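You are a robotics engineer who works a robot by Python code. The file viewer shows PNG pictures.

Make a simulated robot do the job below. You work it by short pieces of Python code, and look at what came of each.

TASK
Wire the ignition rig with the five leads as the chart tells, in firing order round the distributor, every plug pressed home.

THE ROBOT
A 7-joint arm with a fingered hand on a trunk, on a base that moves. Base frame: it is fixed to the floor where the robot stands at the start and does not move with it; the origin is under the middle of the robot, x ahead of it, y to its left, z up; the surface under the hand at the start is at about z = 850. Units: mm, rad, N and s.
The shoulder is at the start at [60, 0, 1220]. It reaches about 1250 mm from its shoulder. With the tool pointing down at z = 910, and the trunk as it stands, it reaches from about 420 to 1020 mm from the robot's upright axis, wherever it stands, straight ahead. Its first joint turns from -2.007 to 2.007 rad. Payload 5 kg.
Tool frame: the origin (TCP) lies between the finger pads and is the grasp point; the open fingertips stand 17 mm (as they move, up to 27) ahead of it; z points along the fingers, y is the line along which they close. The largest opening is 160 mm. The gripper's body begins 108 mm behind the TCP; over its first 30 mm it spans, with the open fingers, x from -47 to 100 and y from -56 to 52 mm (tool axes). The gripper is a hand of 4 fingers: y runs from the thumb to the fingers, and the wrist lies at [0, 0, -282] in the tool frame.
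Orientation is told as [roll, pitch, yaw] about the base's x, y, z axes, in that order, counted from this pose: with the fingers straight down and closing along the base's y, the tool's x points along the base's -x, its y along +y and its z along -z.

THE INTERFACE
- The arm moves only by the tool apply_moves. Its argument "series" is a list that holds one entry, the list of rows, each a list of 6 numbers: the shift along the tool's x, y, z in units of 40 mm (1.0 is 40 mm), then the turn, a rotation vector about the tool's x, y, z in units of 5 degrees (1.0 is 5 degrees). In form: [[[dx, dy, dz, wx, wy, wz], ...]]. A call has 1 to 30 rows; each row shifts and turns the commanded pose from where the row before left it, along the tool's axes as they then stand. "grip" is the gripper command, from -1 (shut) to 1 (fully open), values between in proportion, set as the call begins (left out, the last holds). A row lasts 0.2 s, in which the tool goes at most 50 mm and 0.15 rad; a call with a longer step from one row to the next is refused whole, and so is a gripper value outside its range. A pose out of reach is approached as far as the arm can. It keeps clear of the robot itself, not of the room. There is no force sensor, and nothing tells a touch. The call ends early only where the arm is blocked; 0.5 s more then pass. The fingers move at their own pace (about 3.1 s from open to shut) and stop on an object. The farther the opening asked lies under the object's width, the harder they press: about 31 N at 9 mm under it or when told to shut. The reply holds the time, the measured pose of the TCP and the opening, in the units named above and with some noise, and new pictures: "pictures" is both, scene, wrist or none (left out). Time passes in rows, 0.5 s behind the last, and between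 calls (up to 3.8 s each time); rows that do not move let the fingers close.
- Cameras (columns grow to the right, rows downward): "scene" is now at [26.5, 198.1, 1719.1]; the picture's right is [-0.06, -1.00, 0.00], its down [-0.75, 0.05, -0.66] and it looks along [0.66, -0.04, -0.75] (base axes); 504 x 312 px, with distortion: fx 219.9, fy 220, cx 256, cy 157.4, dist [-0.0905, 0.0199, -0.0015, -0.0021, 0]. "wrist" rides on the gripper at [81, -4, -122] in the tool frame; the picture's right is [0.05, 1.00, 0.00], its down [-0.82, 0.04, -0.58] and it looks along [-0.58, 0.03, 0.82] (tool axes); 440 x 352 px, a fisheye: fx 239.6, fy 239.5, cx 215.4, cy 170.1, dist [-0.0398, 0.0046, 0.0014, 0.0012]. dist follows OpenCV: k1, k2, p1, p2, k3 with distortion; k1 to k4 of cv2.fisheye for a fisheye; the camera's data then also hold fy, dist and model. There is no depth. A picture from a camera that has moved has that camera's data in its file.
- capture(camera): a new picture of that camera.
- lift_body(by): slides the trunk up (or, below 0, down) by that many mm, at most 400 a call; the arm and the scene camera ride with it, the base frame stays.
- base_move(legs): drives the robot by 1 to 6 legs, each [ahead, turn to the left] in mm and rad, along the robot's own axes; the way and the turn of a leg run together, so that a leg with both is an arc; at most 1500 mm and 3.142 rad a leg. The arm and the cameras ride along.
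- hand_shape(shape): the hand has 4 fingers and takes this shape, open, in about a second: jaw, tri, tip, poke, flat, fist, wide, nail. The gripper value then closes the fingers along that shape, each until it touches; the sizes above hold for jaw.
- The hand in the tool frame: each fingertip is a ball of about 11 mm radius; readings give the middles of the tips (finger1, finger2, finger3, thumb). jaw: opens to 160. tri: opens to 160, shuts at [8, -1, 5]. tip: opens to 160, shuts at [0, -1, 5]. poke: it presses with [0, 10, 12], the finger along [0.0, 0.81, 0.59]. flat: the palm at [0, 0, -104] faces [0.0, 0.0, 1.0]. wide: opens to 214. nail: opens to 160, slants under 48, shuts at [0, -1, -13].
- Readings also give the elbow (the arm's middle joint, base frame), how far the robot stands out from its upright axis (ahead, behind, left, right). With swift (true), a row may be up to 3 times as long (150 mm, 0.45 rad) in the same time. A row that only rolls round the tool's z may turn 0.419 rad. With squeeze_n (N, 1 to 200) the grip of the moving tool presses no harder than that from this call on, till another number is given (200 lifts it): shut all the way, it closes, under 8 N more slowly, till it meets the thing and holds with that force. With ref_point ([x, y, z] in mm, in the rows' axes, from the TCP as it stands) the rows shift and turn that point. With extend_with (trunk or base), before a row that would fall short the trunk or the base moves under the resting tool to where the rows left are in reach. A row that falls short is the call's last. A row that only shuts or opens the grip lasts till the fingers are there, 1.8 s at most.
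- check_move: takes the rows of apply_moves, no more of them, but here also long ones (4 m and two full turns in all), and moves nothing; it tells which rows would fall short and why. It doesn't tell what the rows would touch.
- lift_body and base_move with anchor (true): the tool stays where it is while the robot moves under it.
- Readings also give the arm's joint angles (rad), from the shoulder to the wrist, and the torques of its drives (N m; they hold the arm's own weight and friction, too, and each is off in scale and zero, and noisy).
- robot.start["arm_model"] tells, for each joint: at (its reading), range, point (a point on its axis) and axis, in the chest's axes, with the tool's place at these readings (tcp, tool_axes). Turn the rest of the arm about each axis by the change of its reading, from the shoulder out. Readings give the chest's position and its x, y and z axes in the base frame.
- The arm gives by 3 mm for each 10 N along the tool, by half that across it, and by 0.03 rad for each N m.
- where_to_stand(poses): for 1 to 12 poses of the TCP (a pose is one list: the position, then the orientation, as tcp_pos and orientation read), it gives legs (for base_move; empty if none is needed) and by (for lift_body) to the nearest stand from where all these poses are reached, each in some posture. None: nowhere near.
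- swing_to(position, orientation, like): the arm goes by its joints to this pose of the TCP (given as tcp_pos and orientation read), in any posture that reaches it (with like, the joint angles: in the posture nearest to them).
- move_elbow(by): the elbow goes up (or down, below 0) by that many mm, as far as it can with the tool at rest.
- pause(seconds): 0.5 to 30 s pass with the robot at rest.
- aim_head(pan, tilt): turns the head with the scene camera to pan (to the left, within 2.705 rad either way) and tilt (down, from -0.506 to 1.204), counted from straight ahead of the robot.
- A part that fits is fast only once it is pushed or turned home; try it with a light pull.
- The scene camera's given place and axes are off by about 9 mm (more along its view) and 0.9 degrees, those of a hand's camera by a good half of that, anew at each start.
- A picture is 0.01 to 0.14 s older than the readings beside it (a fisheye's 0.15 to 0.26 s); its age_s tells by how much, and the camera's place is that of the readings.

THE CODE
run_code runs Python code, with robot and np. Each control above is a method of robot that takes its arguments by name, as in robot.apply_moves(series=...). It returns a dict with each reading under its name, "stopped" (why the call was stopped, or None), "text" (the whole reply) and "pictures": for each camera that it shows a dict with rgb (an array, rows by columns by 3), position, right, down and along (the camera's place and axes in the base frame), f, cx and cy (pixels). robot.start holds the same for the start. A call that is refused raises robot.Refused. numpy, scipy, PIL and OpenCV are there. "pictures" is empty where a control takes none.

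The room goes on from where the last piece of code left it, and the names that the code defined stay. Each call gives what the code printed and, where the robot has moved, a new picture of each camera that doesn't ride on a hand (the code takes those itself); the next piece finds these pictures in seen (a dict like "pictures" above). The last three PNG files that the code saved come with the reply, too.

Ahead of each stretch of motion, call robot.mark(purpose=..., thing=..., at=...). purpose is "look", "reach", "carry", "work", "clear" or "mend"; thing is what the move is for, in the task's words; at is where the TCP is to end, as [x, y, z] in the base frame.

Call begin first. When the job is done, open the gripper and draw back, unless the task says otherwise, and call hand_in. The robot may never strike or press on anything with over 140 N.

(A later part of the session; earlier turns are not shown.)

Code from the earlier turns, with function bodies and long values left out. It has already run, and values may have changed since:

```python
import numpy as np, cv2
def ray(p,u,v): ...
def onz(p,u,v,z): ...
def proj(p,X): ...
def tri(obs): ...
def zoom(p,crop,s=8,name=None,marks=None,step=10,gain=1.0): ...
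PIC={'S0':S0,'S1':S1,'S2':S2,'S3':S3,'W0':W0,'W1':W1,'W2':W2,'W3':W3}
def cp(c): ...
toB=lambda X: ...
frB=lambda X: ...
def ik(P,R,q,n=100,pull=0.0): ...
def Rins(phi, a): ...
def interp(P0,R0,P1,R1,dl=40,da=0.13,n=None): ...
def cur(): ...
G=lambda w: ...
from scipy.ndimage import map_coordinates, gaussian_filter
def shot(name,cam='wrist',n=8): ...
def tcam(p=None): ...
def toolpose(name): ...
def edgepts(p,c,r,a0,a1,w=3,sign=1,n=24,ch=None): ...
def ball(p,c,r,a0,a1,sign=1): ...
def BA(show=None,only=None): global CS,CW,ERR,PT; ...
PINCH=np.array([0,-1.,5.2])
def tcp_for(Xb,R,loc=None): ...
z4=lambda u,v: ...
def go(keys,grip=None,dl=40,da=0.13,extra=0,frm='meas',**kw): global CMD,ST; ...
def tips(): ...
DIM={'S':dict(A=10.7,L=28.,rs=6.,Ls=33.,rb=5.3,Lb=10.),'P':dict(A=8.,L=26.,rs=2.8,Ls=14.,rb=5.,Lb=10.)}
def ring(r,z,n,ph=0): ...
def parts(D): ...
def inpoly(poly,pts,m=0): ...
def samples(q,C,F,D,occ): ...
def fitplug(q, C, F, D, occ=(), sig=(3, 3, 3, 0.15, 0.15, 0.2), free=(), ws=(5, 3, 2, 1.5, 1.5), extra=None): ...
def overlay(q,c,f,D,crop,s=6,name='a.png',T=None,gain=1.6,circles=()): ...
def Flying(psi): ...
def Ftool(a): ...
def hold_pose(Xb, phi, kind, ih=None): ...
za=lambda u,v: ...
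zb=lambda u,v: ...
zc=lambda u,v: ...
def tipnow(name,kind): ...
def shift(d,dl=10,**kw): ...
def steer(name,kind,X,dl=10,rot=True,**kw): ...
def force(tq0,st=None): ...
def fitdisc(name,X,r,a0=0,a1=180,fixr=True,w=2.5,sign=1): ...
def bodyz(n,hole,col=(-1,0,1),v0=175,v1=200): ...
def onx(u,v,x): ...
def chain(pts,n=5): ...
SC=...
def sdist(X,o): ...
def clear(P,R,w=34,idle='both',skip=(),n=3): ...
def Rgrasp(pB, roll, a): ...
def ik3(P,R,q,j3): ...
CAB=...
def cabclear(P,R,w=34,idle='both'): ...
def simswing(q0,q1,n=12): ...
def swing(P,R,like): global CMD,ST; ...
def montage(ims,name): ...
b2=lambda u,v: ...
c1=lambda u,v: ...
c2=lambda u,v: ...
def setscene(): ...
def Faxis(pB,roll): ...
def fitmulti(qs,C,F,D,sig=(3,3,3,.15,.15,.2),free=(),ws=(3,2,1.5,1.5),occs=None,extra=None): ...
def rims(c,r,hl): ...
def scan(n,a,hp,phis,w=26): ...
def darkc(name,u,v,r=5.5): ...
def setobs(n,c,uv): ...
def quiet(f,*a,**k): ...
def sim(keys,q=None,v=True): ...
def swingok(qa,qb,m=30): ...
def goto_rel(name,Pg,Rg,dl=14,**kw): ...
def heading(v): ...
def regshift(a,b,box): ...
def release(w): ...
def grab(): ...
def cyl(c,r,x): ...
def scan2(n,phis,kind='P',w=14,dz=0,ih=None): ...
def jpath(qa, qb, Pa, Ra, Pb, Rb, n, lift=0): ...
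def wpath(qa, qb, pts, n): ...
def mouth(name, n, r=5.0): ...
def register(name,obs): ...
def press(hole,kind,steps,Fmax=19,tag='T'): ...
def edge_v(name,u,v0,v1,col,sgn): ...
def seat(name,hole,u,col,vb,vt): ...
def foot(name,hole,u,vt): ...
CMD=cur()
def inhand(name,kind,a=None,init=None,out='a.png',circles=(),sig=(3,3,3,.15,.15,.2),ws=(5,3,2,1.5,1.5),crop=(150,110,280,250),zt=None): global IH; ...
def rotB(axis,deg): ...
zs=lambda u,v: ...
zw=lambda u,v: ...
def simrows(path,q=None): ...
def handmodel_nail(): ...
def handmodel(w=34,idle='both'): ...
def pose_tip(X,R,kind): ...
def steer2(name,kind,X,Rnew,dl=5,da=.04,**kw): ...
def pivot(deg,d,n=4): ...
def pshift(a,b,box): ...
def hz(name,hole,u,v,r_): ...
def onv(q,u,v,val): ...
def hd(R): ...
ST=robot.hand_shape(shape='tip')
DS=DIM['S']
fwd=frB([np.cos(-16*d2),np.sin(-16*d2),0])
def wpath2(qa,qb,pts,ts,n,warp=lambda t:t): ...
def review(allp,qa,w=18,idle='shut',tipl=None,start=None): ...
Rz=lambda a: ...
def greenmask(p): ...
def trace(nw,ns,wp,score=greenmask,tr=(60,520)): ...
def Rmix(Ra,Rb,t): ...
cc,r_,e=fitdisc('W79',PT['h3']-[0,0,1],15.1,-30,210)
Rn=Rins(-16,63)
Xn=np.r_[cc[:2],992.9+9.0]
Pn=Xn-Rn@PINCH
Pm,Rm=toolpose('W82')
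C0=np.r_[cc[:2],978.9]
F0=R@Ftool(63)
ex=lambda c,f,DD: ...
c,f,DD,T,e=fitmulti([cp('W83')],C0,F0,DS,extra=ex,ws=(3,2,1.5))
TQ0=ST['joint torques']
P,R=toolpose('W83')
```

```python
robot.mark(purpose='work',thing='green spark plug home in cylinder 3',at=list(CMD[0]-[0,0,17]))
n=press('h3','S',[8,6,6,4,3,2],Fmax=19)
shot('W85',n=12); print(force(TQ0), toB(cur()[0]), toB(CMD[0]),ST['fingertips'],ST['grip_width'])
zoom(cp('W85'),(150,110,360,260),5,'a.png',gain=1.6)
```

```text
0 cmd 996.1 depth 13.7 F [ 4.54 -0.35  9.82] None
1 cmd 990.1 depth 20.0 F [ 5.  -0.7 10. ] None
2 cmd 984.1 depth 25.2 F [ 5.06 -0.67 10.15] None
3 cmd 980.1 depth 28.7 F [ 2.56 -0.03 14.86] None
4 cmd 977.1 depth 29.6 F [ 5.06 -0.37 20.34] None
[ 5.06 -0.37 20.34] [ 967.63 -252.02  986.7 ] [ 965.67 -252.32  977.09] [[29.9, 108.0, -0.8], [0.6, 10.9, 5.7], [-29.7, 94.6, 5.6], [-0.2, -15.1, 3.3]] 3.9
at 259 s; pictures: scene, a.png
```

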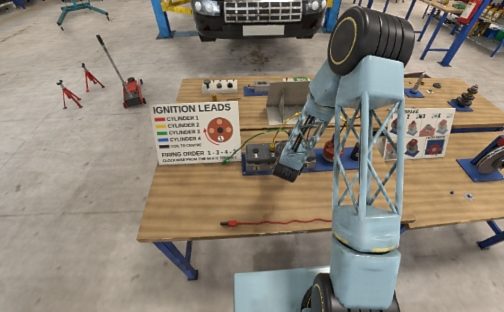

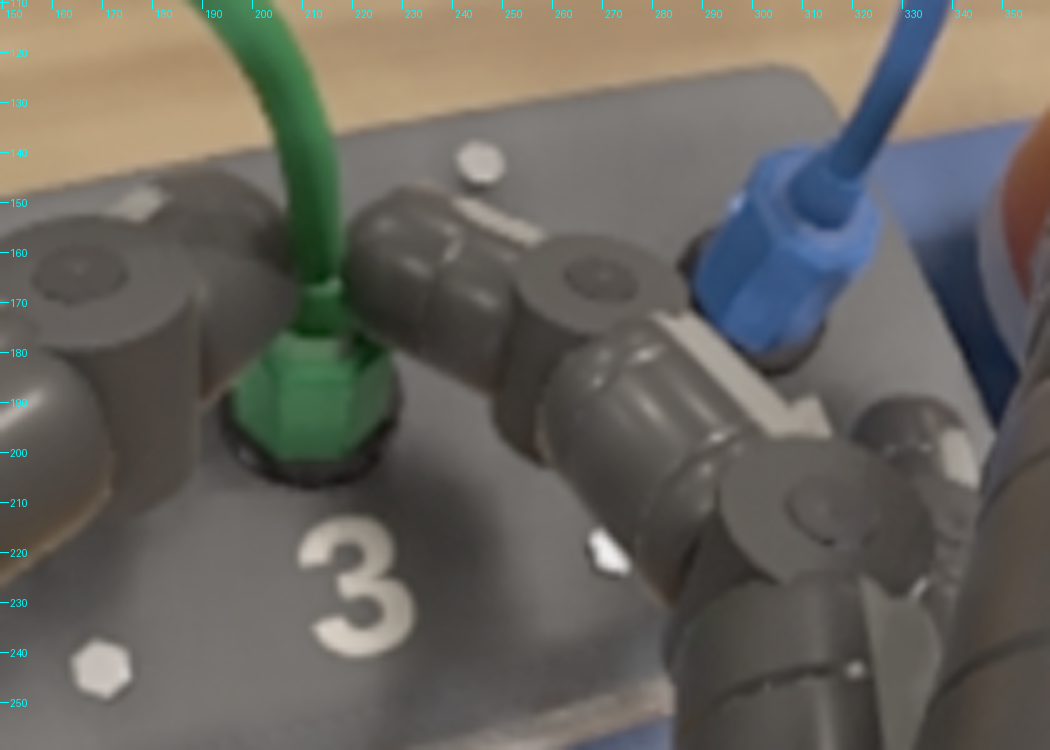

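```python
bodyz('W85','h3',col=(-1,2,-1),v0=195,v1=207); bodyz('W13','h4'); bodyz('W28','h2',col=(1,1,-2))
robot.mark(purpose='work',thing='light pull on the green spark plug',at=list(CMD[0]+[0,0,13]))
quiet(shift,[0,0,13],dl=7); shot('W86',n=12); print(force(TQ0), toB(cur()[0]), toB(CMD[0]),ST['grip_width'])
bodyz('W86','h3',col=(-1,2,-1),v0=195,v1=207)
zoom(cp('W86'),(150,110,360,260),5,'a.png',gain=1.6); shot('S86','scene'); zoom(cp('S86'),(190,100,320,210),8,'c.png',gain=1.2)
```

```text
W85 201.1 body bottom over rim 1.62 disc [ 970.98 -252.84  943.94] 0.38
W13 185.56 body bottom over rim 2.61 disc [ 970.73 -333.65  943.01] 0.37
W28 186.7 body bottom over rim 2.22 disc [ 971.63 -174.47  942.99] 0.38
[ 0.58  1.36 -4.24] [ 966.94 -252.59  989.4 ] [ 965.67 -252.32  990.09] 4.1
W86 201.07 body bottom over rim 1.95 disc [ 971.91 -254.11  943.94] 0.15
at 260 s; pictures: scene, a.png, c.png
```

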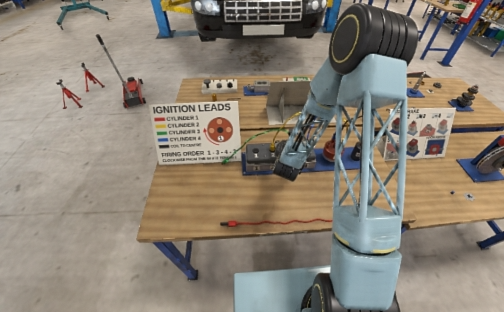

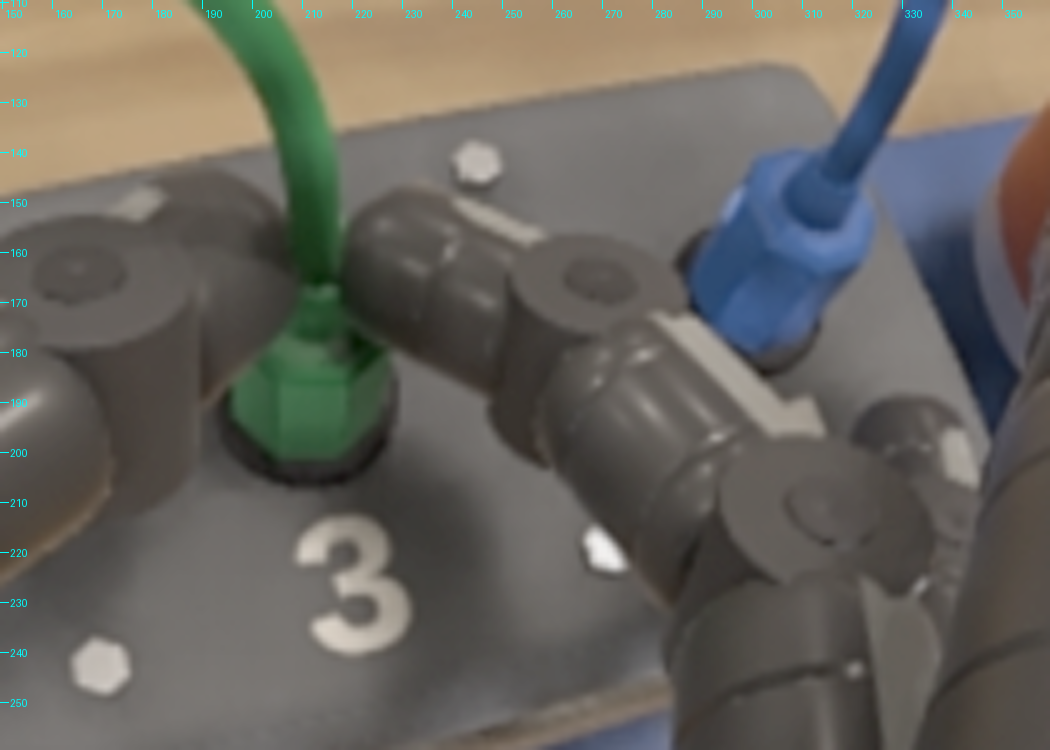

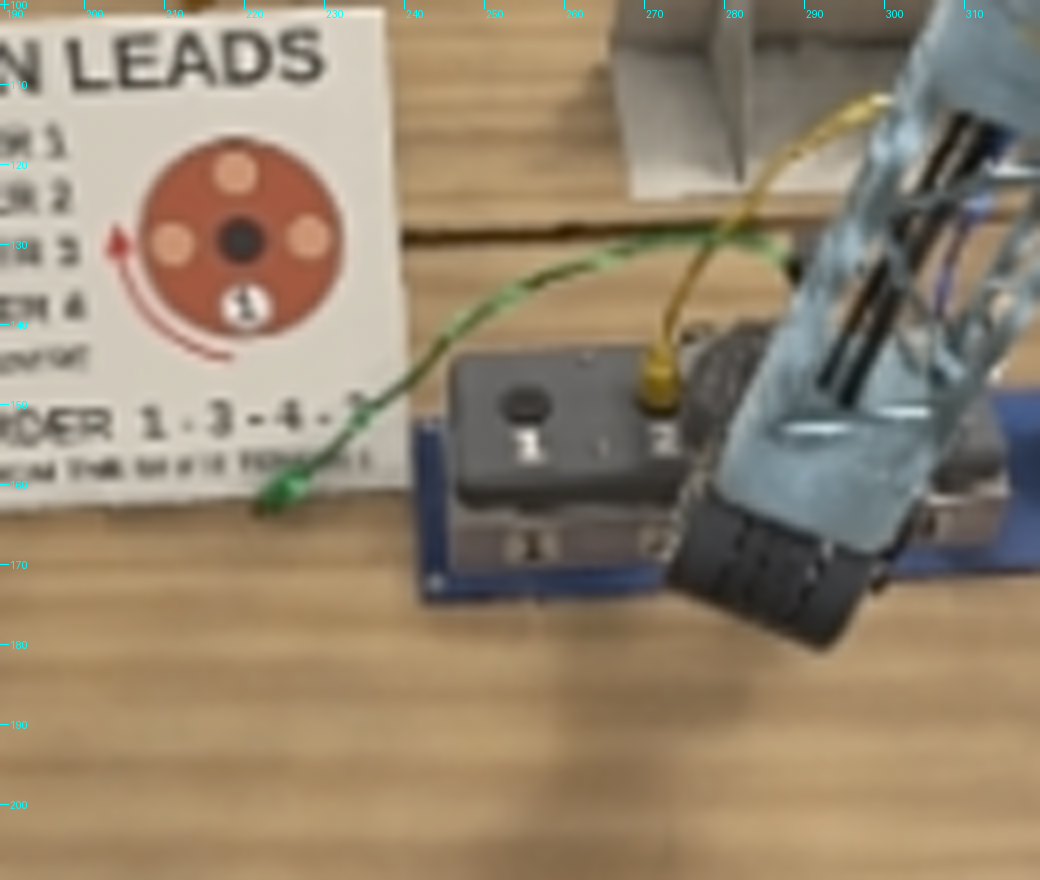

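```python
SC['p3']=('cyl',(970.7,-253.3,11.8,987))
P,R=CMD
k1=(P-fwd*22+[0,0,10],R,12); k2=(P-fwd*70+[0,0,35],R,28)
k3=(frB([880,-130,1030]),Rins(-30,45),35); k4=(frB([890,-20,1015]),Rins(-45,32),35)
def dense(keys,da=.13):
    pp=[];a,b=CMD
    for k in keys: pp+=interp(a,b,k[0],k[1],k[2] if len(k)>2 else 40,da); a,b=k[:2]
    return pp
q_=review(dense([k1,k2,k3,k4]),np.array(ST['joint angles']),w=26,idle='open')
for R_ in [Rins(-90,25),Rins(-75,15),Rins(-60,15)]:
    print(ik(frB([960,-5,955]),R_,q_),ik(frB([890,55,872]),R_,q_))
```

```text
[ 959. -250.  993.] (-16, 63) 8 0.0 [ 0.15  0.72  0.29  2.36  0.45 -1.09  1.34  0.  ] (1.7, 'f2tip', 'p3') (14.1, 'th', 'yellow') 
[ 952. -248.  997.] (-16, 63) 8 0.0 [ 0.15  0.7   0.3   2.37  0.45 -1.1   1.34  0.  ] (6.1, 'f2tip', 'p3') (19.0, 'th', 'yellow') 
[ 945. -246. 1000.] (-16, 63) 8 0.0 [ 0.15  0.69  0.3   2.39  0.46 -1.1   1.34  0.  ] (11.8, 'f2tip', 'p3') (21.8, 'th', 'yellow') 
[ 921. -240. 1013.] (-16, 63) 27 0.0 [ 0.14  0.65  0.31  2.45  0.48 -1.12  1.35  0.  ] (35.2, 'thtip', 'p3') (36.0, 'thtip', 'yellow') 
[ 898. -233. 1025.] (-16, 63) 27 0.0 [ 0.13  0.61  0.33  2.5   0.51 -1.14  1.36  0.  ] (57.5, 'thtip', 'p2') (50.9, 'thtip', 'yellow') 
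[ 894. -207. 1026.] (-19, 58) 26 0.099 [ 0.07  0.57  0.37  2.47  0.7  -1.03  1.31  0.  ] (53.5, 'thtip', 'p2') (49.3, 'thtip', 'yellow') 
[ 889. -182. 1028.] (-23, 54) 26 0.099 [ 0.02  0.54  0.39  2.42  0.9  -0.94  1.22  0.  ] (57.3, 'thtip', 'p2') (56.3, 'thtip', 'yellow') 
[ 885. -156. 1029.] (-26, 49) 26 0.099 [-0.03  0.52  0.41  2.37  1.12 -0.87  1.12  0.  ] (67.9, 'thtip', 'p2') (70.2, 'thtip', 'yellow') 
[ 880. -130. 1030.] (-30, 45) 26 0.099 [-0.07  0.51  0.42  2.31  1.34 -0.82  0.99  0.  ] (72.5, 'thtip', 'block') (88.0, 'thtip', 'yellow') 
[ 882. -102. 1026.] (-33, 42) 28 0.087 [-0.1   0.53  0.44  2.23  1.51 -0.82  0.91  0.  ] (68.0, 'thtip', 'block') (99.2, 'f2tip', 'yellow') 
[ 885.  -75. 1022.] (-37, 39) 28 0.087 [-0.12  0.56  0.47  2.16  1.66 -0.84  0.84  0.  ] (63.6, 'thtip', 'block') (113.8, 'f2tip', 'yellow') 
[ 888.  -48. 1019.] (-41, 35) 28 0.087 [-0.13  0.59  0.5   2.08  1.8  -0.88  0.78  0.  ] (61.4, 'thtip', 'block') (131.7, 'f2tip', 'yellow') 
[ 890.  -20. 1015.] (-45, 32) 28 0.087 [-0.15  0.63  0.52  1.99  1.92 -0.92  0.74  0.  ] (66.9, 'f2tip', 'block') (152.4, 'f2tip', 'yellow') 
(array([-0.17,  0.92,  0.47,  1.5 ,  2.32, -1.18,  0.99]), np.float64(1.5182398129806112e-05)) (array([-0.27,  1.  ,  0.48,  1.59,  2.27, -1.11,  1.19]), np.float64(1.0256367803000934e-08))
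(array([-0.05,  0.86,  0.55,  1.63,  2.3 , -0.98,  0.75]), np.float64(3.020472527614366e-06)) (array([-0.16,  0.94,  0.54,  1.72,  2.2 , -0.89,  0.99]), np.float64(3.085541564621838e-06))
(array([-0.02,  0.84,  0.57,  1.69,  2.23, -0.91,  0.56]), np.float64(2.861545349356014e-07)) (array([-0.14,  0.93,  0.55,  1.78,  2.1 , -0.84,  0.82]), np.float64(6.162427819811643e-07))
at 260 s; pictures: none, as the robot has not moved
```

```python
robot.mark(purpose='clear',thing='green spark plug in cylinder 3',at=list(k2[0]))
release(27)
go([k1,k2],frm='cmd'); shot('W87')
robot.mark(purpose='reach',thing='free end of the green lead',at=list(k4[0]))
k4=(frB([885,-40,1015]),Rins(-40,35),35)
go([k3,k4],frm='cmd'); shot('W88'); shot('S88','scene')
zoom(cp('W87'),(0,0,440,352),2.2,'a.png',gain=1.3); zoom(cp('W88'),(0,0,440,352),2.2,'b.png',gain=1.3); zoom(cp('S88'),(190,100,320,210),8,'c.png',gain=1.2)
```

```text
t 261.3 stop None tcpB [ 966.8  -252.42  990.9 ] grip 27.0 q [0.155, 0.726, 0.288, 2.337, 0.442, -1.079, 1.328] tips [[29.2, 123.8, -14.0], [-0.3, 24.7, 7.1], [-29.9, 125.1, -14.0], [-0.6, -27.7, 3.5]] tq [0.42, -29.73, 2.08, -6.82, -0.7, -1.53, -0.17]
   off aim [ 1.12 -0.09  0.81] [-0.03  0.01 -0.26]
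t 262.8 stop None tcpB [ 897.85 -233.33 1025.4 ] grip 26.8 q [0.129, 0.614, 0.33, 2.499, 0.506, -1.134, 1.356] tips [[30.2, 125.2, -15.3], [-0.6, 24.1, 6.7], [-29.9, 125.1, -14.0], [0.3, -26.2, 3.8]] tq [-1.03, -26.36, 2.1, -4.77, -0.41, -1.56, -0.23]
   off aim [-0.53 -0.3   0.31] [ 0.09  0.01 -0.26]
t 264.6 stop None tcpB [ 885.97  -40.24 1016.4 ] grip 26.7 q [-0.136, 0.606, 0.511, 2.075, 1.791, -0.887, 0.775] tips [[30.2, 125.2, -15.3], [-0.6, 24.1, 6.7], [-29.9, 125.1, -14.0], [0.3, -26.2, 3.8]] tq [1.0, -29.56, 3.99, -10.25, -0.8, -0.55, -0.29]
   off aim [ 0.97 -0.24  1.4 ] [-0.27  0.24 -0.02]
at 265 s; pictures: scene, a.png, b.png, c.png
```

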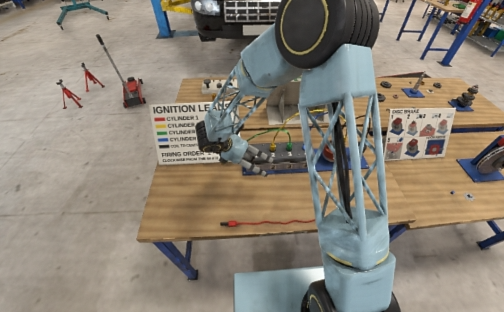

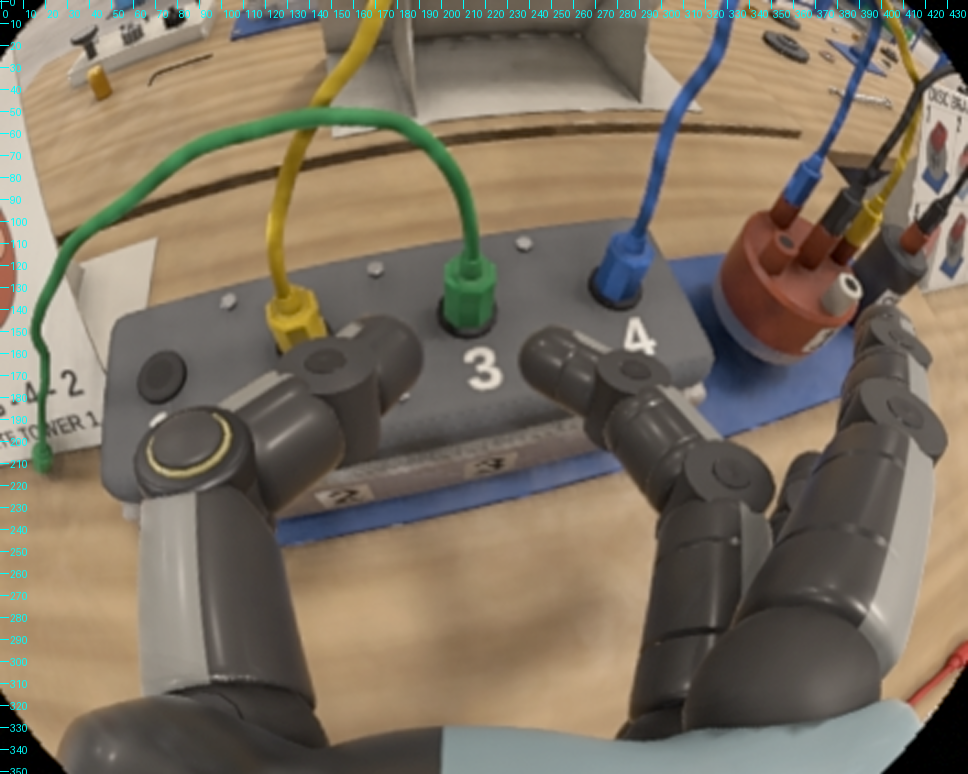

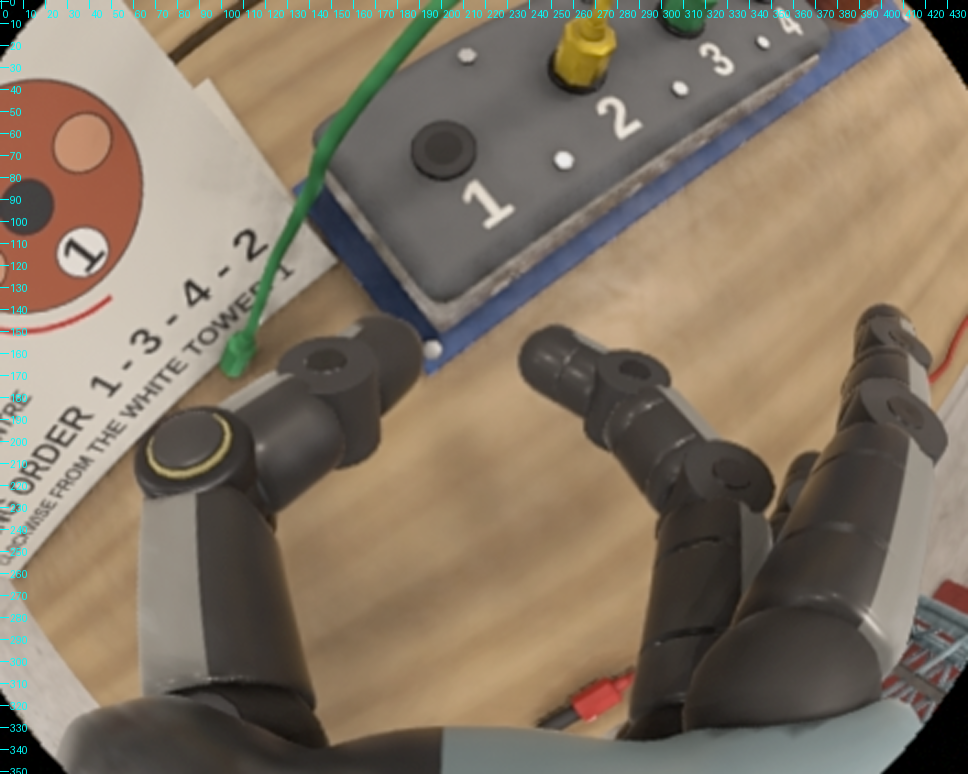

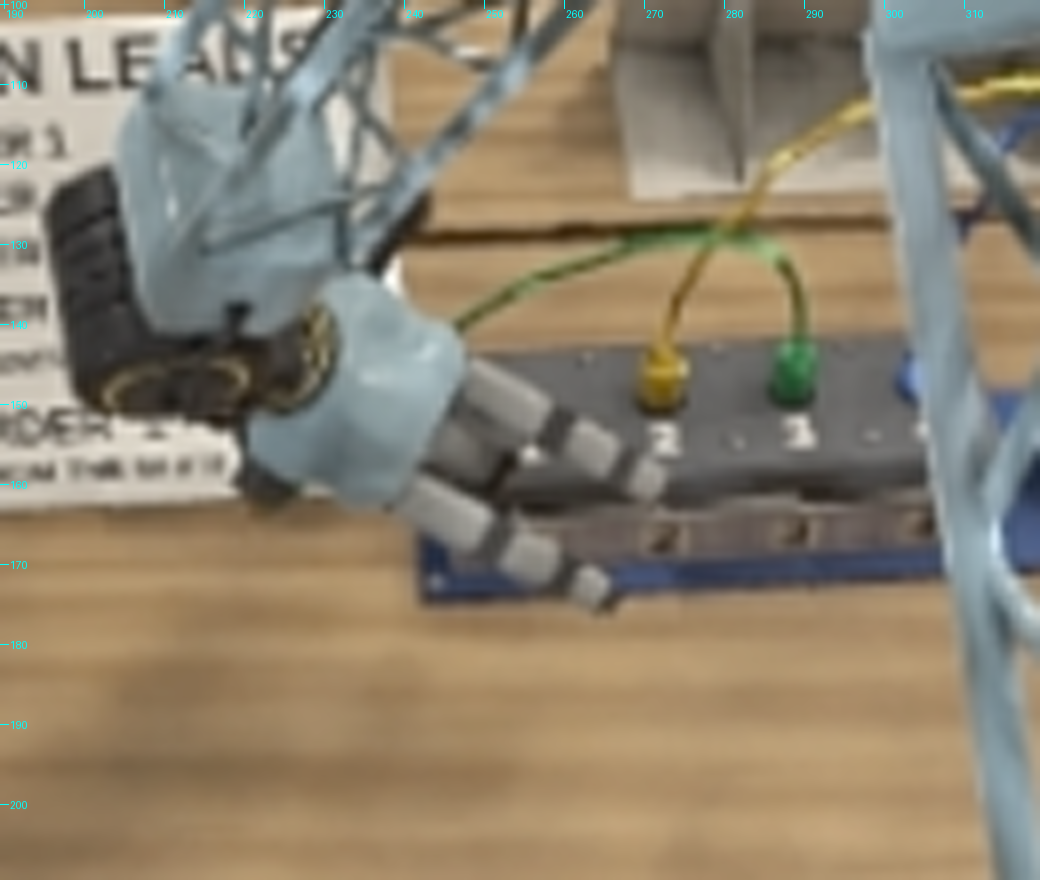

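```python
def centerline(name,pts,score=greenmask,w=5):
    g=gaussian_filter(score(PIC[name]),.6); pts=np.array(pts,float); out=[]
    P_=np.concatenate([np.linspace(pts[i],pts[i+1],max(2,int(np.linalg.norm(pts[i+1]-pts[i])/3)),endpoint=False) for i in range(len(pts)-1)]); Tn=np.gradient(P_,axis=0); Tn/=np.linalg.norm(Tn,axis=1)[:,None]
    for p_,t in zip(P_,Tn):
        n=np.array([-t[1],t[0]]); s=np.arange(-w,w+.01,.2); v=map_coordinates(g,[p_[1]+s*n[1],p_[0]+s*n[0]],order=1); v=np.maximum(v-(v.max()+v.min())/2,0); out.append(p_+n*(s@v/max(v.sum(),1e-6)))
    return np.array(out)
c88=centerline('W88',[(200,4),(175,28),(152,58),(140,85),(124,118),(114,148)],w=7)
c87=centerline('W87',[(150,52),(115,58),(85,68),(60,90),(32,110),(17,145),(19,165),(18,200)],w=7)
c86=centerline('S86',[(272,129.5),(254,135),(246,141),(240,147.5),(233,153),(228,158)],w=2.5)
def match(uv,na,others,tr=(60,420)):
    o_,d_=ray(cp(na),*uv); ts=np.arange(*tr,.5); X=o_+ts[:,None]*d_; E=0; es=[]
    for nb,cl,wt in others:
        cl=np.concatenate([np.linspace(cl[i],cl[i+1],6) for i in range(len(cl)-1)]); e=np.linalg.norm(proj(cp(nb),X)[:,None]-cl[None],axis=2).min(1); es.append(e); E=E+(wt*e)**2
    k=np.argmin(E); return X[k],[round(float(e[k]),1) for e in es]
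GC=[]
for uv in c88[::4]:
    X,es=match(uv,'W88',[('W87',c87,1),('S86',c86,1.5)]); GC.append(toB(X)); print(uv.round(),toB(X).round(1),es)
GC=np.array(GC)
X,r_=tri([(cp('W88'),108,161),(cp('W87'),19,208.5),(cp('S86'),224.7,160.5)]); print('plug',toB(X),r_); CGp=X
for a_,b_,c_ in [((37,114),(80,32),(93,44)),((12,93),(79,-1),(93,24))]:
    X,r_=tri([(cp('W88'),*a_),(cp('W78'),*c_)]); print('chart',toB(X),r_)
print(toB(onz(cp('W88'),153,119,851)),toB(onz(cp('W88'),5,262,851)))
```

```text
[199.   3.] [ 975.2  -95.7 1042.6] [0.2, 0.4]
[190.  12.] [ 975.5  -89.  1037.2] [0.1, 0.4]
[182.  21.] [ 975.6  -82.  1031.6] [0.1, 0.4]
[174.  31.] [ 975.4  -74.9 1026.3] [0.1, 0.4]
[166.  41.] [ 975.3  -67.4 1020.9] [0.2, 0.3]
[158.  51.] [ 975.3  -59.7 1014.9] [0.1, 0.2]
[151.  61.] [ 975.8  -51.7 1007.9] [0.3, 0.4]
[145.  73.] [975.8 -43.5 997.2] [0.2, 0.5]
[141.  86.] [977.  -35.1 980.3] [0.2, 0.6]
[135.  96.] [977.4 -25.1 968.8] [0.2, 0.4]
[130. 107.] [978.2 -14.  955.4] [0.1, 0.4]
[124. 118.] [978.   -1.8 943.9] [0.2, 0.3]
[120. 130.] [977.   11.9 928.1] [0.2, 0.3]
[116. 142.] [975.7  27.6 909. ] [0.2, 0.3]
plug [975.41  60.16 872.93] [0.4, 1.3, 1.3]
chart [1049.59   75.24  960.74] [0.1, 0.1]
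chart [1067.12   72.31 1000.39] [0.5, 0.5]
[986.57 -18.73 851.  ] [990.78 404.61 851.  ]
at 265 s; pictures: none, as the robot has not moved
```

```python
Gc=np.array([(970.7,-253.3,987),(970,-249,1020),(967,-232,1052),(964,-200,1068),(968,-150,1064)]+[tuple(g) for g in GC]+[tuple(toB(CGp))],float)
Gc=np.concatenate([np.linspace(Gc[i],Gc[i+1],3,endpoint=False) for i in range(len(Gc)-1)]); CAB['green']=np.c_[Gc,np.full(len(Gc),3.5)]
for k in [k for k in SC if k.startswith('chart')]: del SC[k]
_sd=sdist
def sdist(X,o):
    if o[0]=='chart':
        d=-( (X[:,0]-987)*0.884-(X[:,2]-851)*0.468 ); e=np.maximum(-20-X[:,1],0); return np.where(d>0,np.hypot(d,e),np.where(e>0,e,d))
    return _sd(X,o)
SC['chart']=('chart',None)
for roll in (-15,15): print(roll,hd(Rgrasp([0,.68,-.73],roll,70)),toB(Rgrasp([0,.68,-.73],roll,70)[:,1]))
RA=Rgrasp([0,.68,-.73],-15,70)
if toB(RA[:,1])[2]>0: RA=Rgrasp([0,.68,-.73],15,70)
XA=frB([977.3,7,933.5]); PA=XA-RA@np.array([0,-1,2.5])
keys=[(frB([925,15,1005]),Rmix(CMD[1],RA,.6),28),(PA-RA[:,2]*42,RA,25)]
review(dense(keys+[(PA,RA,14)]),np.array(ST['joint angles']),w=27,idle='open');
```

```text
-15 (-61, 30) [-0.97 -0.19 -0.18]
15 (-119, 30) [-0.97  0.19  0.18]
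[ 895.  -26. 1012.] (-43, 34) 17 0.105 [-0.15  0.64  0.51  2.01  1.85 -0.92  0.82  0.  ] (61.3, 'f2tip', 'block') (54.1, 'thtip', 'green') 
[ 905.  -13. 1010.] (-46, 34) 17 0.105 [-0.17  0.67  0.51  1.95  1.9  -0.96  0.87  0.  ] (57.5, 'f2tip', 'block') (50.9, 'thtip', 'green') 
[ 915.    1. 1008.] (-49, 33) 17 0.105 [-0.19  0.71  0.51  1.88  1.95 -1.    0.92  0.  ] (58.3, 'f2tip', 'block') (50.1, 'thtip', 'green') 
[ 925.   15. 1005.] (-52, 32) 17 0.105 [-0.21  0.74  0.51  1.81  2.   -1.03  0.97  0.  ] (63.7, 'f2tip', 'block') (51.2, 'thtip', 'green') 
[939.  19. 994.] (-55, 31) 18 0.093 [-0.22  0.78  0.5   1.75  2.03 -1.05  1.02  0.  ] (59.6, 'f2tip', 'block') (41.2, 'thtip', 'green') 
[952.  22. 983.] (-58, 31) 18 0.093 [-0.22  0.82  0.48  1.69  2.06 -1.06  1.07  0.  ] (57.3, 'thtip', 'chart') (32.8, 'thtip', 'green') 
[966.  26. 972.] (-61, 30) 18 0.093 [-0.23  0.86  0.48  1.63  2.09 -1.08  1.11  0.  ] (40.1, 'thtip', 'chart') (28.2, 'thtip', 'green') 
[968.  21. 963.] (-61, 30) 11 0.0 [-0.22  0.87  0.47  1.63  2.08 -1.06  1.12  0.  ] (33.6, 'thtip', 'chart') (20.4, 'thtip', 'green') 
[971.  17. 954.] (-61, 30) 10 0.0 [-0.22  0.88  0.46  1.63  2.07 -1.05  1.12  0.  ] (27.0, 'thtip', 'chart') (14.0, 'thtip', 'green') 
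[973.  12. 945.] (-61, 30) 10 0.0 [-0.22  0.89  0.45  1.63  2.06 -1.04  1.13  0.  ] (20.5, 'thtip', 'chart') (9.6, 'thtip', 'green') 
[976.   8. 935.] (-61, 30) 11 0.0 [-0.22  0.9   0.45  1.63  2.05 -1.03  1.13  0.  ] (14.0, 'thtip', 'chart') (8.5, 'thtip', 'green')
at 265 s; pictures: none, as the robot has not moved
```

```python
robot.mark(purpose='reach',thing='green lead cable near its free plug',at=list(PA))
go(keys,frm='cmd'); shot('W89')
zoom(cp('W89'),(90,30,330,290),4,'a.png',gain=1.3,marks=proj(cp('W89'),np.array([frB(g) for g in list(GC)+[toB(CGp)]]+[XA])))
```

```text
t 266.4 stop None tcpB [964.66  26.88 972.4 ] grip 26.7 q [-0.23, 0.859, 0.475, 1.625, 2.089, -1.084, 1.112] tips [[30.2, 125.2, -15.3], [-0.6, 24.1, 6.7], [-29.9, 125.1, -14.0], [0.3, -26.2, 3.8]] tq [-0.16, -37.02, 4.3, -12.22, -0.75, -0.3, -0.11]
   off aim [-0.85  0.89  0.41] [-0.18  0.31  0.03]
at 266 s; pictures: scene, a.png
```

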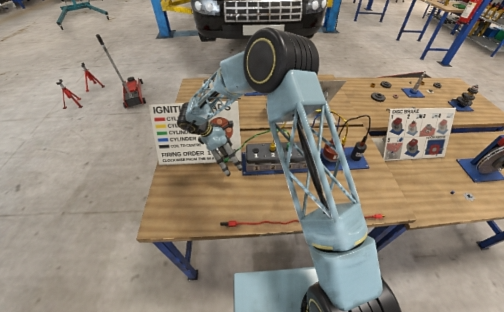

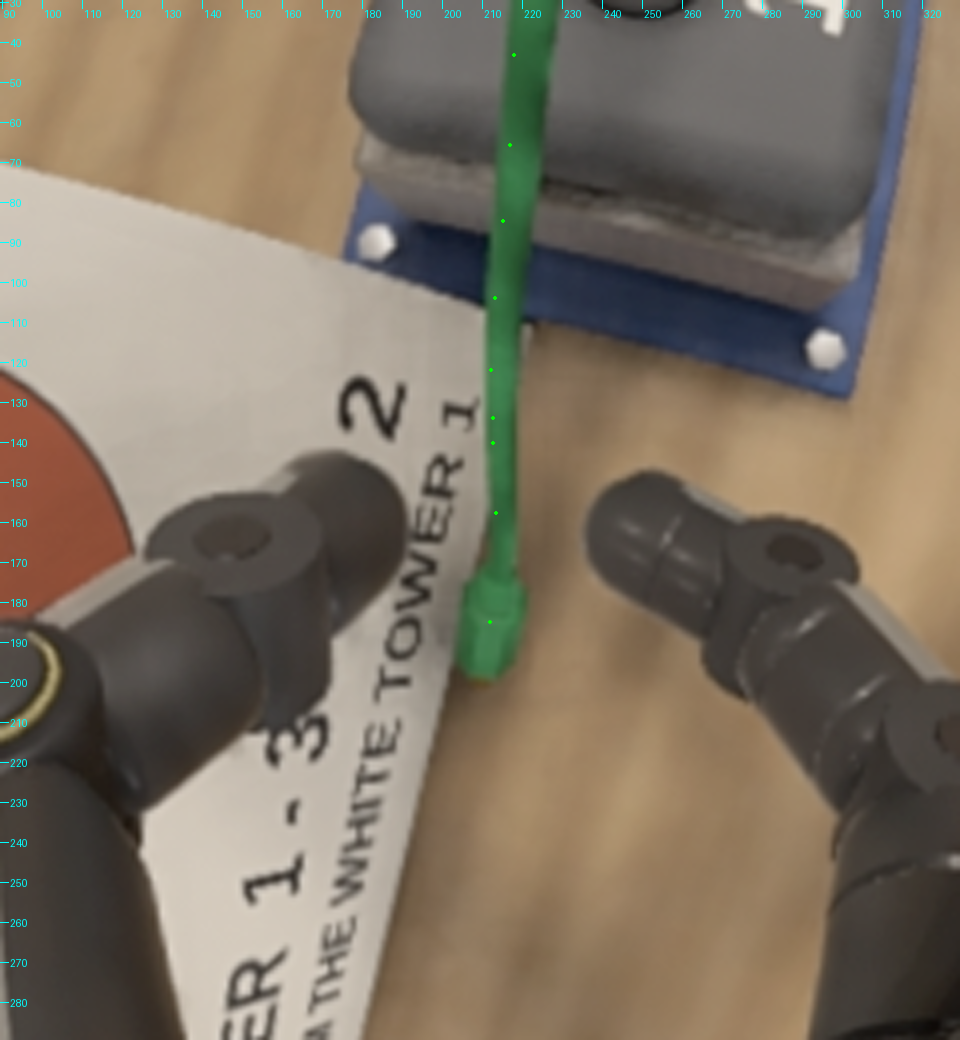

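```python
RB_=Rgrasp([-.12,.67,-.73],-6,70)
XB=frB([893,14,917]); PB=XB-RB_@np.array([0,-1,2.5])
review(dense([(PA,RA,14),(PB,RB_,14)]),np.array(ST['joint angles']),w=27,idle='open')
go([(PA,RA,14)],frm='cmd'); shot('W90')
robot.mark(purpose='mend',thing='green lead: draw its free plug away from the chart',at=list(PB))
go([(PB,RB_,13)],frm='cmd'); shot('W91'); shot('S91','scene')
zoom(cp('W90'),(110,60,330,290),4,'a.png',gain=1.3); zoom(cp('W91'),(60,20,330,290),3.7,'b.png',gain=1.3)
```

```text
[968.  21. 963.] (-61, 30) 11 0.0 [-0.22  0.87  0.47  1.63  2.08 -1.06  1.12  0.  ] (33.6, 'thtip', 'chart') (20.4, 'thtip', 'green') 
[971.  17. 954.] (-61, 30) 10 0.0 [-0.22  0.88  0.46  1.63  2.07 -1.05  1.12  0.  ] (27.0, 'thtip', 'chart') (14.0, 'thtip', 'green') 
[973.  12. 945.] (-61, 30) 10 0.0 [-0.22  0.89  0.46  1.63  2.06 -1.04  1.13  0.  ] (20.5, 'thtip', 'chart') (9.6, 'thtip', 'green') 
[976.   8. 935.] (-61, 30) 11 0.0 [-0.21  0.9   0.45  1.63  2.05 -1.03  1.13  0.  ] (14.0, 'thtip', 'chart') (8.5, 'thtip', 'green') 
[964.   9. 933.] (-61, 29) 12 0.018 [-0.21  0.9   0.45  1.65  2.05 -1.03  1.13  0.  ] (23.3, 'thtip', 'chart') (-3.1, 'thtip', 'green') 
[952.  10. 931.] (-62, 29) 12 0.018 [-0.22  0.89  0.46  1.68  2.06 -1.02  1.13  0.  ] (32.7, 'thtip', 'chart') (-12.9, 'thtip', 'green') 
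[940.  11. 928.] (-63, 29) 12 0.018 [-0.22  0.88  0.47  1.7   2.06 -1.02  1.13  0.  ] (40.9, 'f2tip', 'block') (-4.9, 'thtip', 'green') 
[928.  12. 926.] (-64, 28) 12 0.018 [-0.22  0.88  0.47  1.72  2.06 -1.02  1.13  0.  ] (42.3, 'f2tip', 'block') (6.4, 'th', 'green') 
[916.  13. 924.] (-65, 28) 12 0.018 [-0.22  0.87  0.48  1.74  2.07 -1.02  1.13  0.  ] (46.1, 'f2tip', 'block') (17.5, 'th', 'green') 
[904.  14. 921.] (-66, 28) 12 0.018 [-0.22  0.87  0.48  1.76  2.07 -1.02  1.13  0.  ] (48.0, 'f3', 'table') (27.1, 'th', 'green') 
[892.  15. 919.] (-68, 27) 12 0.018 [-0.22  0.86  0.49  1.78  2.08 -1.01  1.14  0.  ] (47.6, 'f3', 'table') (37.6, 'th', 'green') 
t 267.7 stop None tcpB [975.87   7.69 935.5 ] grip 26.7 q [-0.216, 0.906, 0.447, 1.627, 2.046, -1.033, 1.131] tips [[30.2, 125.2, -15.3], [-0.6, 24.1, 6.7], [-29.9, 125.1, -14.0], [0.3, -26.2, 3.8]] tq [0.14, -38.06, 4.37, -11.49, -0.68, -0.48, -0.21]
   off aim [ 0.14 -0.2   0.  ] [ 0.01  0.32 -0.23]
t 269.6 stop None tcpB [892.47  14.63 918.8 ] grip 26.7 q [-0.215, 0.864, 0.49, 1.785, 2.073, -1.012, 1.134] tips [[30.2, 125.2, -15.3], [-0.6, 24.1, 6.7], [-29.9, 125.1, -14.0], [0.3, -26.2, 3.8]] tq [-0.38, -35.32, 6.29, -9.9, -0.55, -0.54, -0.31]
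   off aim [ 0.87 -0.18 -0.35] [ 0.1  -0.16 -0.08]
at 270 s; pictures: scene, a.png, b.png
```

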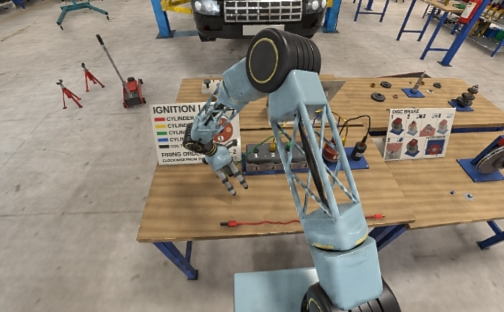

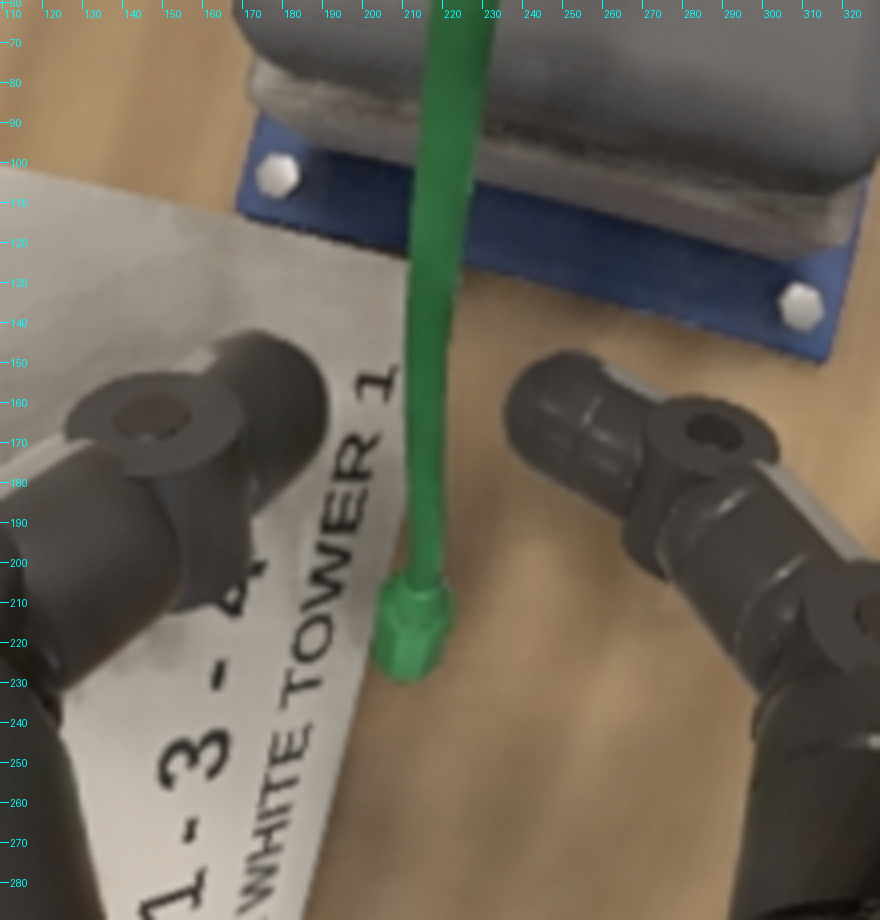

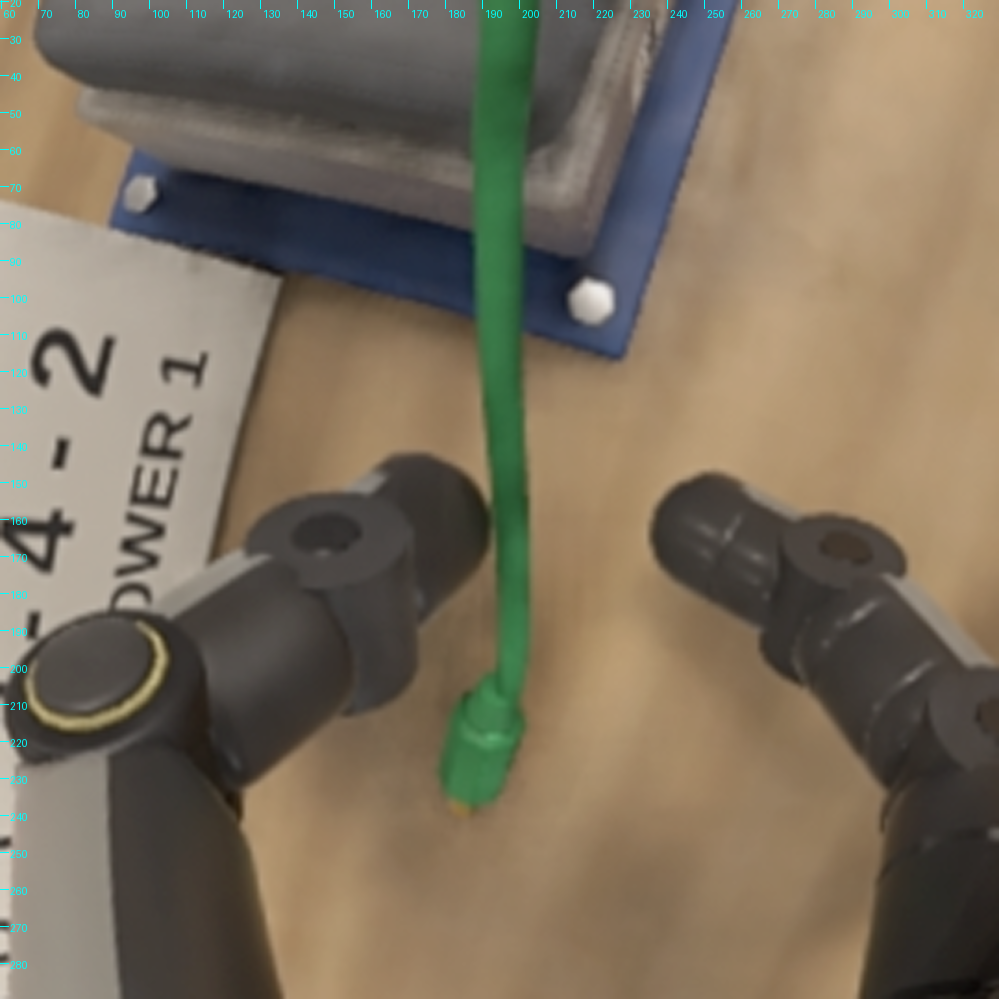

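```python
DP=DIM['Pk']
def fitslant(name,tipuv,topuv,D=DP,ztip=853.3,out='a.png',crop=None,more=(),sg=1.0):
    q=cp(name); tip=onz(q,*tipuv,ztip); o_,d_=ray(q,*topuv); X=o_+np.arange(60,500,.25)[:,None]*d_; dd=np.linalg.norm(X-tip,axis=1); k=np.where(dd<42.5)[0]; k=k[0] if len(k) else dd.argmin(); top=X[k]; ax=(tip-top)/np.linalg.norm(tip-top)
    ex=lambda c,f,DD:np.array([((c+f[:,2]*28.75)[2]-ztip)/sg]); best=[]
    for r0 in (0,15,30):
        c,f,DD,T,e=fitmulti([q]+[cp(m) for m in more],top+ax*13.75,Faxis(toB(ax),r0),D,extra=ex); best.append((e,c,f,T)); z=toB(f[:,2]); print(toB(c),z,'head',round(np.degrees(np.arctan2(z[1],z[0]))),'slant',round(np.degrees(np.arcsin(-z[2]))),toB(f[:,0]),round(e,3))
    e,c,f,T=min(best,key=lambda x:x[0]); u=proj(q,c)[0].astype(int); overlay(q,c,f,D,crop or (u[0]-30,u[1]-35,u[0]+30,u[1]+30),13,out,T[0]); return c,f
c0,f0=fitslant('W89',(209.5,197.5),(213,179),more=('W90','W88'),sg=10,out='b.png'); print('tip z',(c0+f0[:,2]*28.75)[2])
CG,FG=fitslant('W91',(184.7,235.7),(191,214))
P,R=toolpose('W91'); print(R.T@(CG-P),R.T@FG[:,2])
```

```text
[974.85  60.27 877.11] [ 0.07  0.62 -0.78] head 84 slant 51 [-0.01  0.78  0.62] 0.207
[975.05  60.07 876.58] [ 0.07  0.64 -0.76] head 84 slant 50 [0.49 0.64 0.59] 0.176
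[975.08  59.98 876.67] [ 0.07  0.64 -0.76] head 84 slant 50 [0.53 0.62 0.57] 0.181
tip z 854.686499053489
[899.19  73.29 873.42] [ 0.04  0.74 -0.67] head 87 slant 42 [0.02 0.67 0.75] 0.117
[899.23  73.17 872.84] [ 0.03  0.75 -0.66] head 88 slant 41 [0.17 0.65 0.75] 0.191
[899.41  73.14 872.89] [ 0.04  0.75 -0.66] head 87 slant 41 [0.56 0.53 0.64] 0.186
[-70.92 -18.19  17.02] [-0.94 -0.17  0.28]
at 270 s; pictures: b.png, a.png
```

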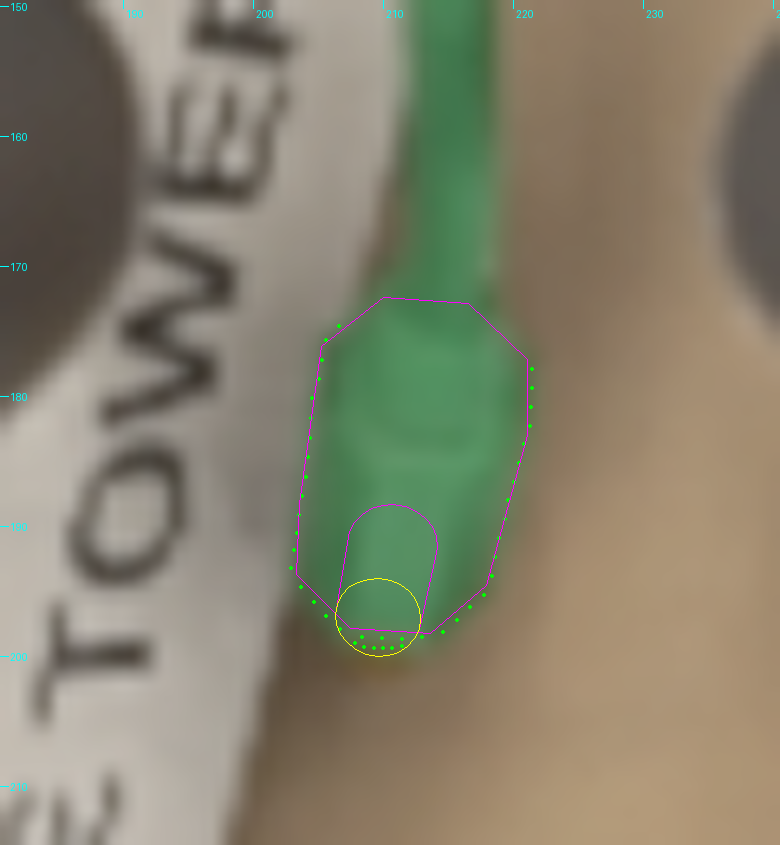

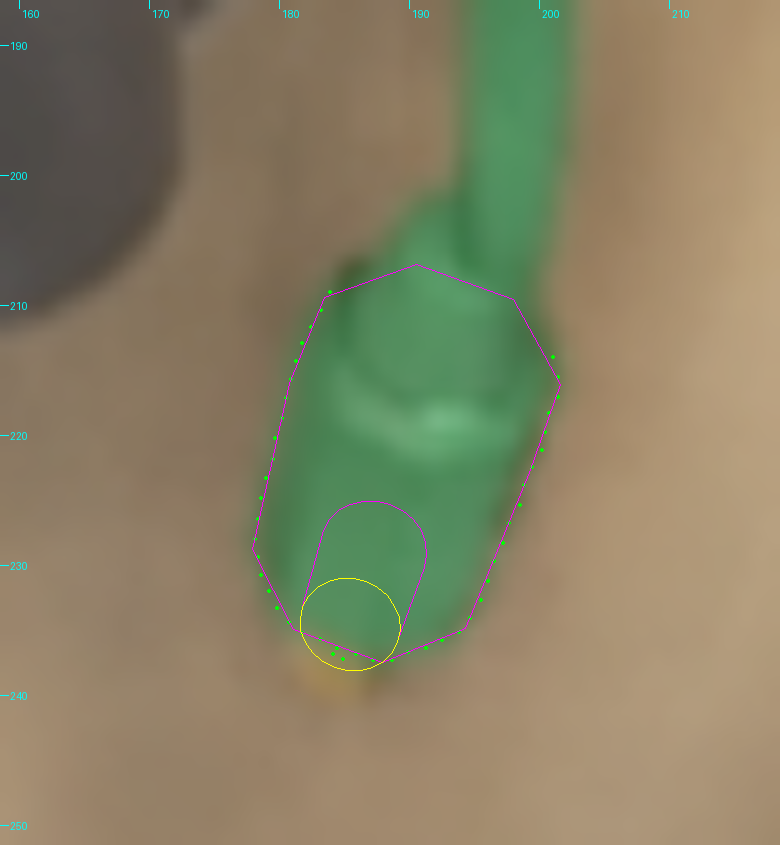

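```python
pB=toB(FG[:,2])+[0,.03,.04]; pB/=np.linalg.norm(pB)
Rg=Rgrasp(pB,0,70); Pg=CG+[0,0,-1]-frB(pB)*2-Rg@PINCH; print(hd(Rg),clear(Pg,Rg,27,n=3))
Pm_=Pg-frB(pB)*24+[0,0,1]
robot.mark(purpose='reach',thing='pin plug of the green lead',at=list(Pg))
goto_rel('W91',Pm_,Rg,dl=13); shot('W92')
overlay(cp('W92'),CG,FG,DP,(150,110,280,240),7,'a.png')
```

```text
(-93, 19) [(3.6, 'f3', 'table'), (11.3, 'thtip', 'table'), (12.4, 'f2tip', 'table')]
t 270.8 stop None tcpB [896.77  54.15 894.8 ] grip 26.7 q [-0.178, 0.97, 0.548, 1.609, 2.293, -1.066, 1.189] tips [[30.2, 125.2, -15.3], [-0.6, 24.1, 6.7], [-29.9, 125.1, -14.0], [0.3, -26.2, 3.8]] tq [-0.1, -38.0, 5.6, -10.33, -0.38, -0.33, -0.23]
   off aim [ 0.19 -1.23  0.42] [-0.23  0.13  0.1 ]
at 271 s; pictures: scene, a.png
```

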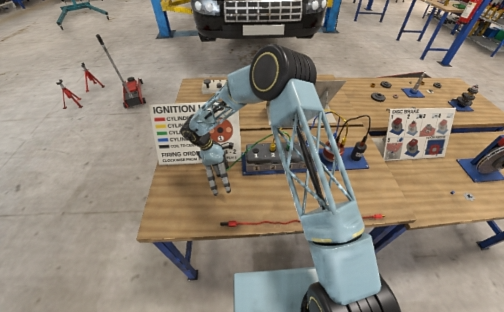

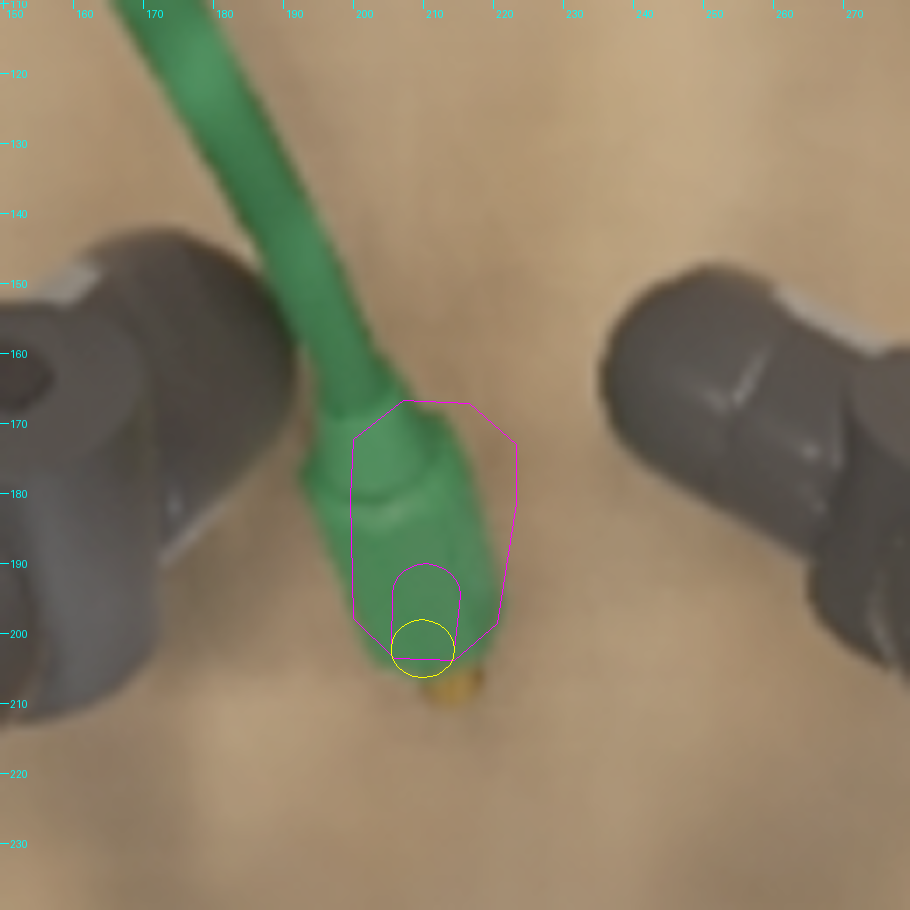

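```python
CG,FG=fitslant('W92',(214,206.3),(204,175))
P,R=toolpose('W92'); print(R.T@(CG-P),R.T@FG[:,2])
```

```text
[901.49  75.63 868.79] [-0.18  0.83 -0.53] head 102 slant 32 [-0.11  0.52  0.85] 0.116
[901.7   75.67 868.75] [-0.18  0.83 -0.53] head 102 slant 32 [0.34 0.56 0.76] 0.082
[901.68  75.58 869.18] [-0.17  0.83 -0.53] head 102 slant 32 [0.37 0.56 0.74] 0.08
[-29.12  -3.33  16.82] [-0.95  0.21  0.24]
at 271 s; pictures: a.png
```

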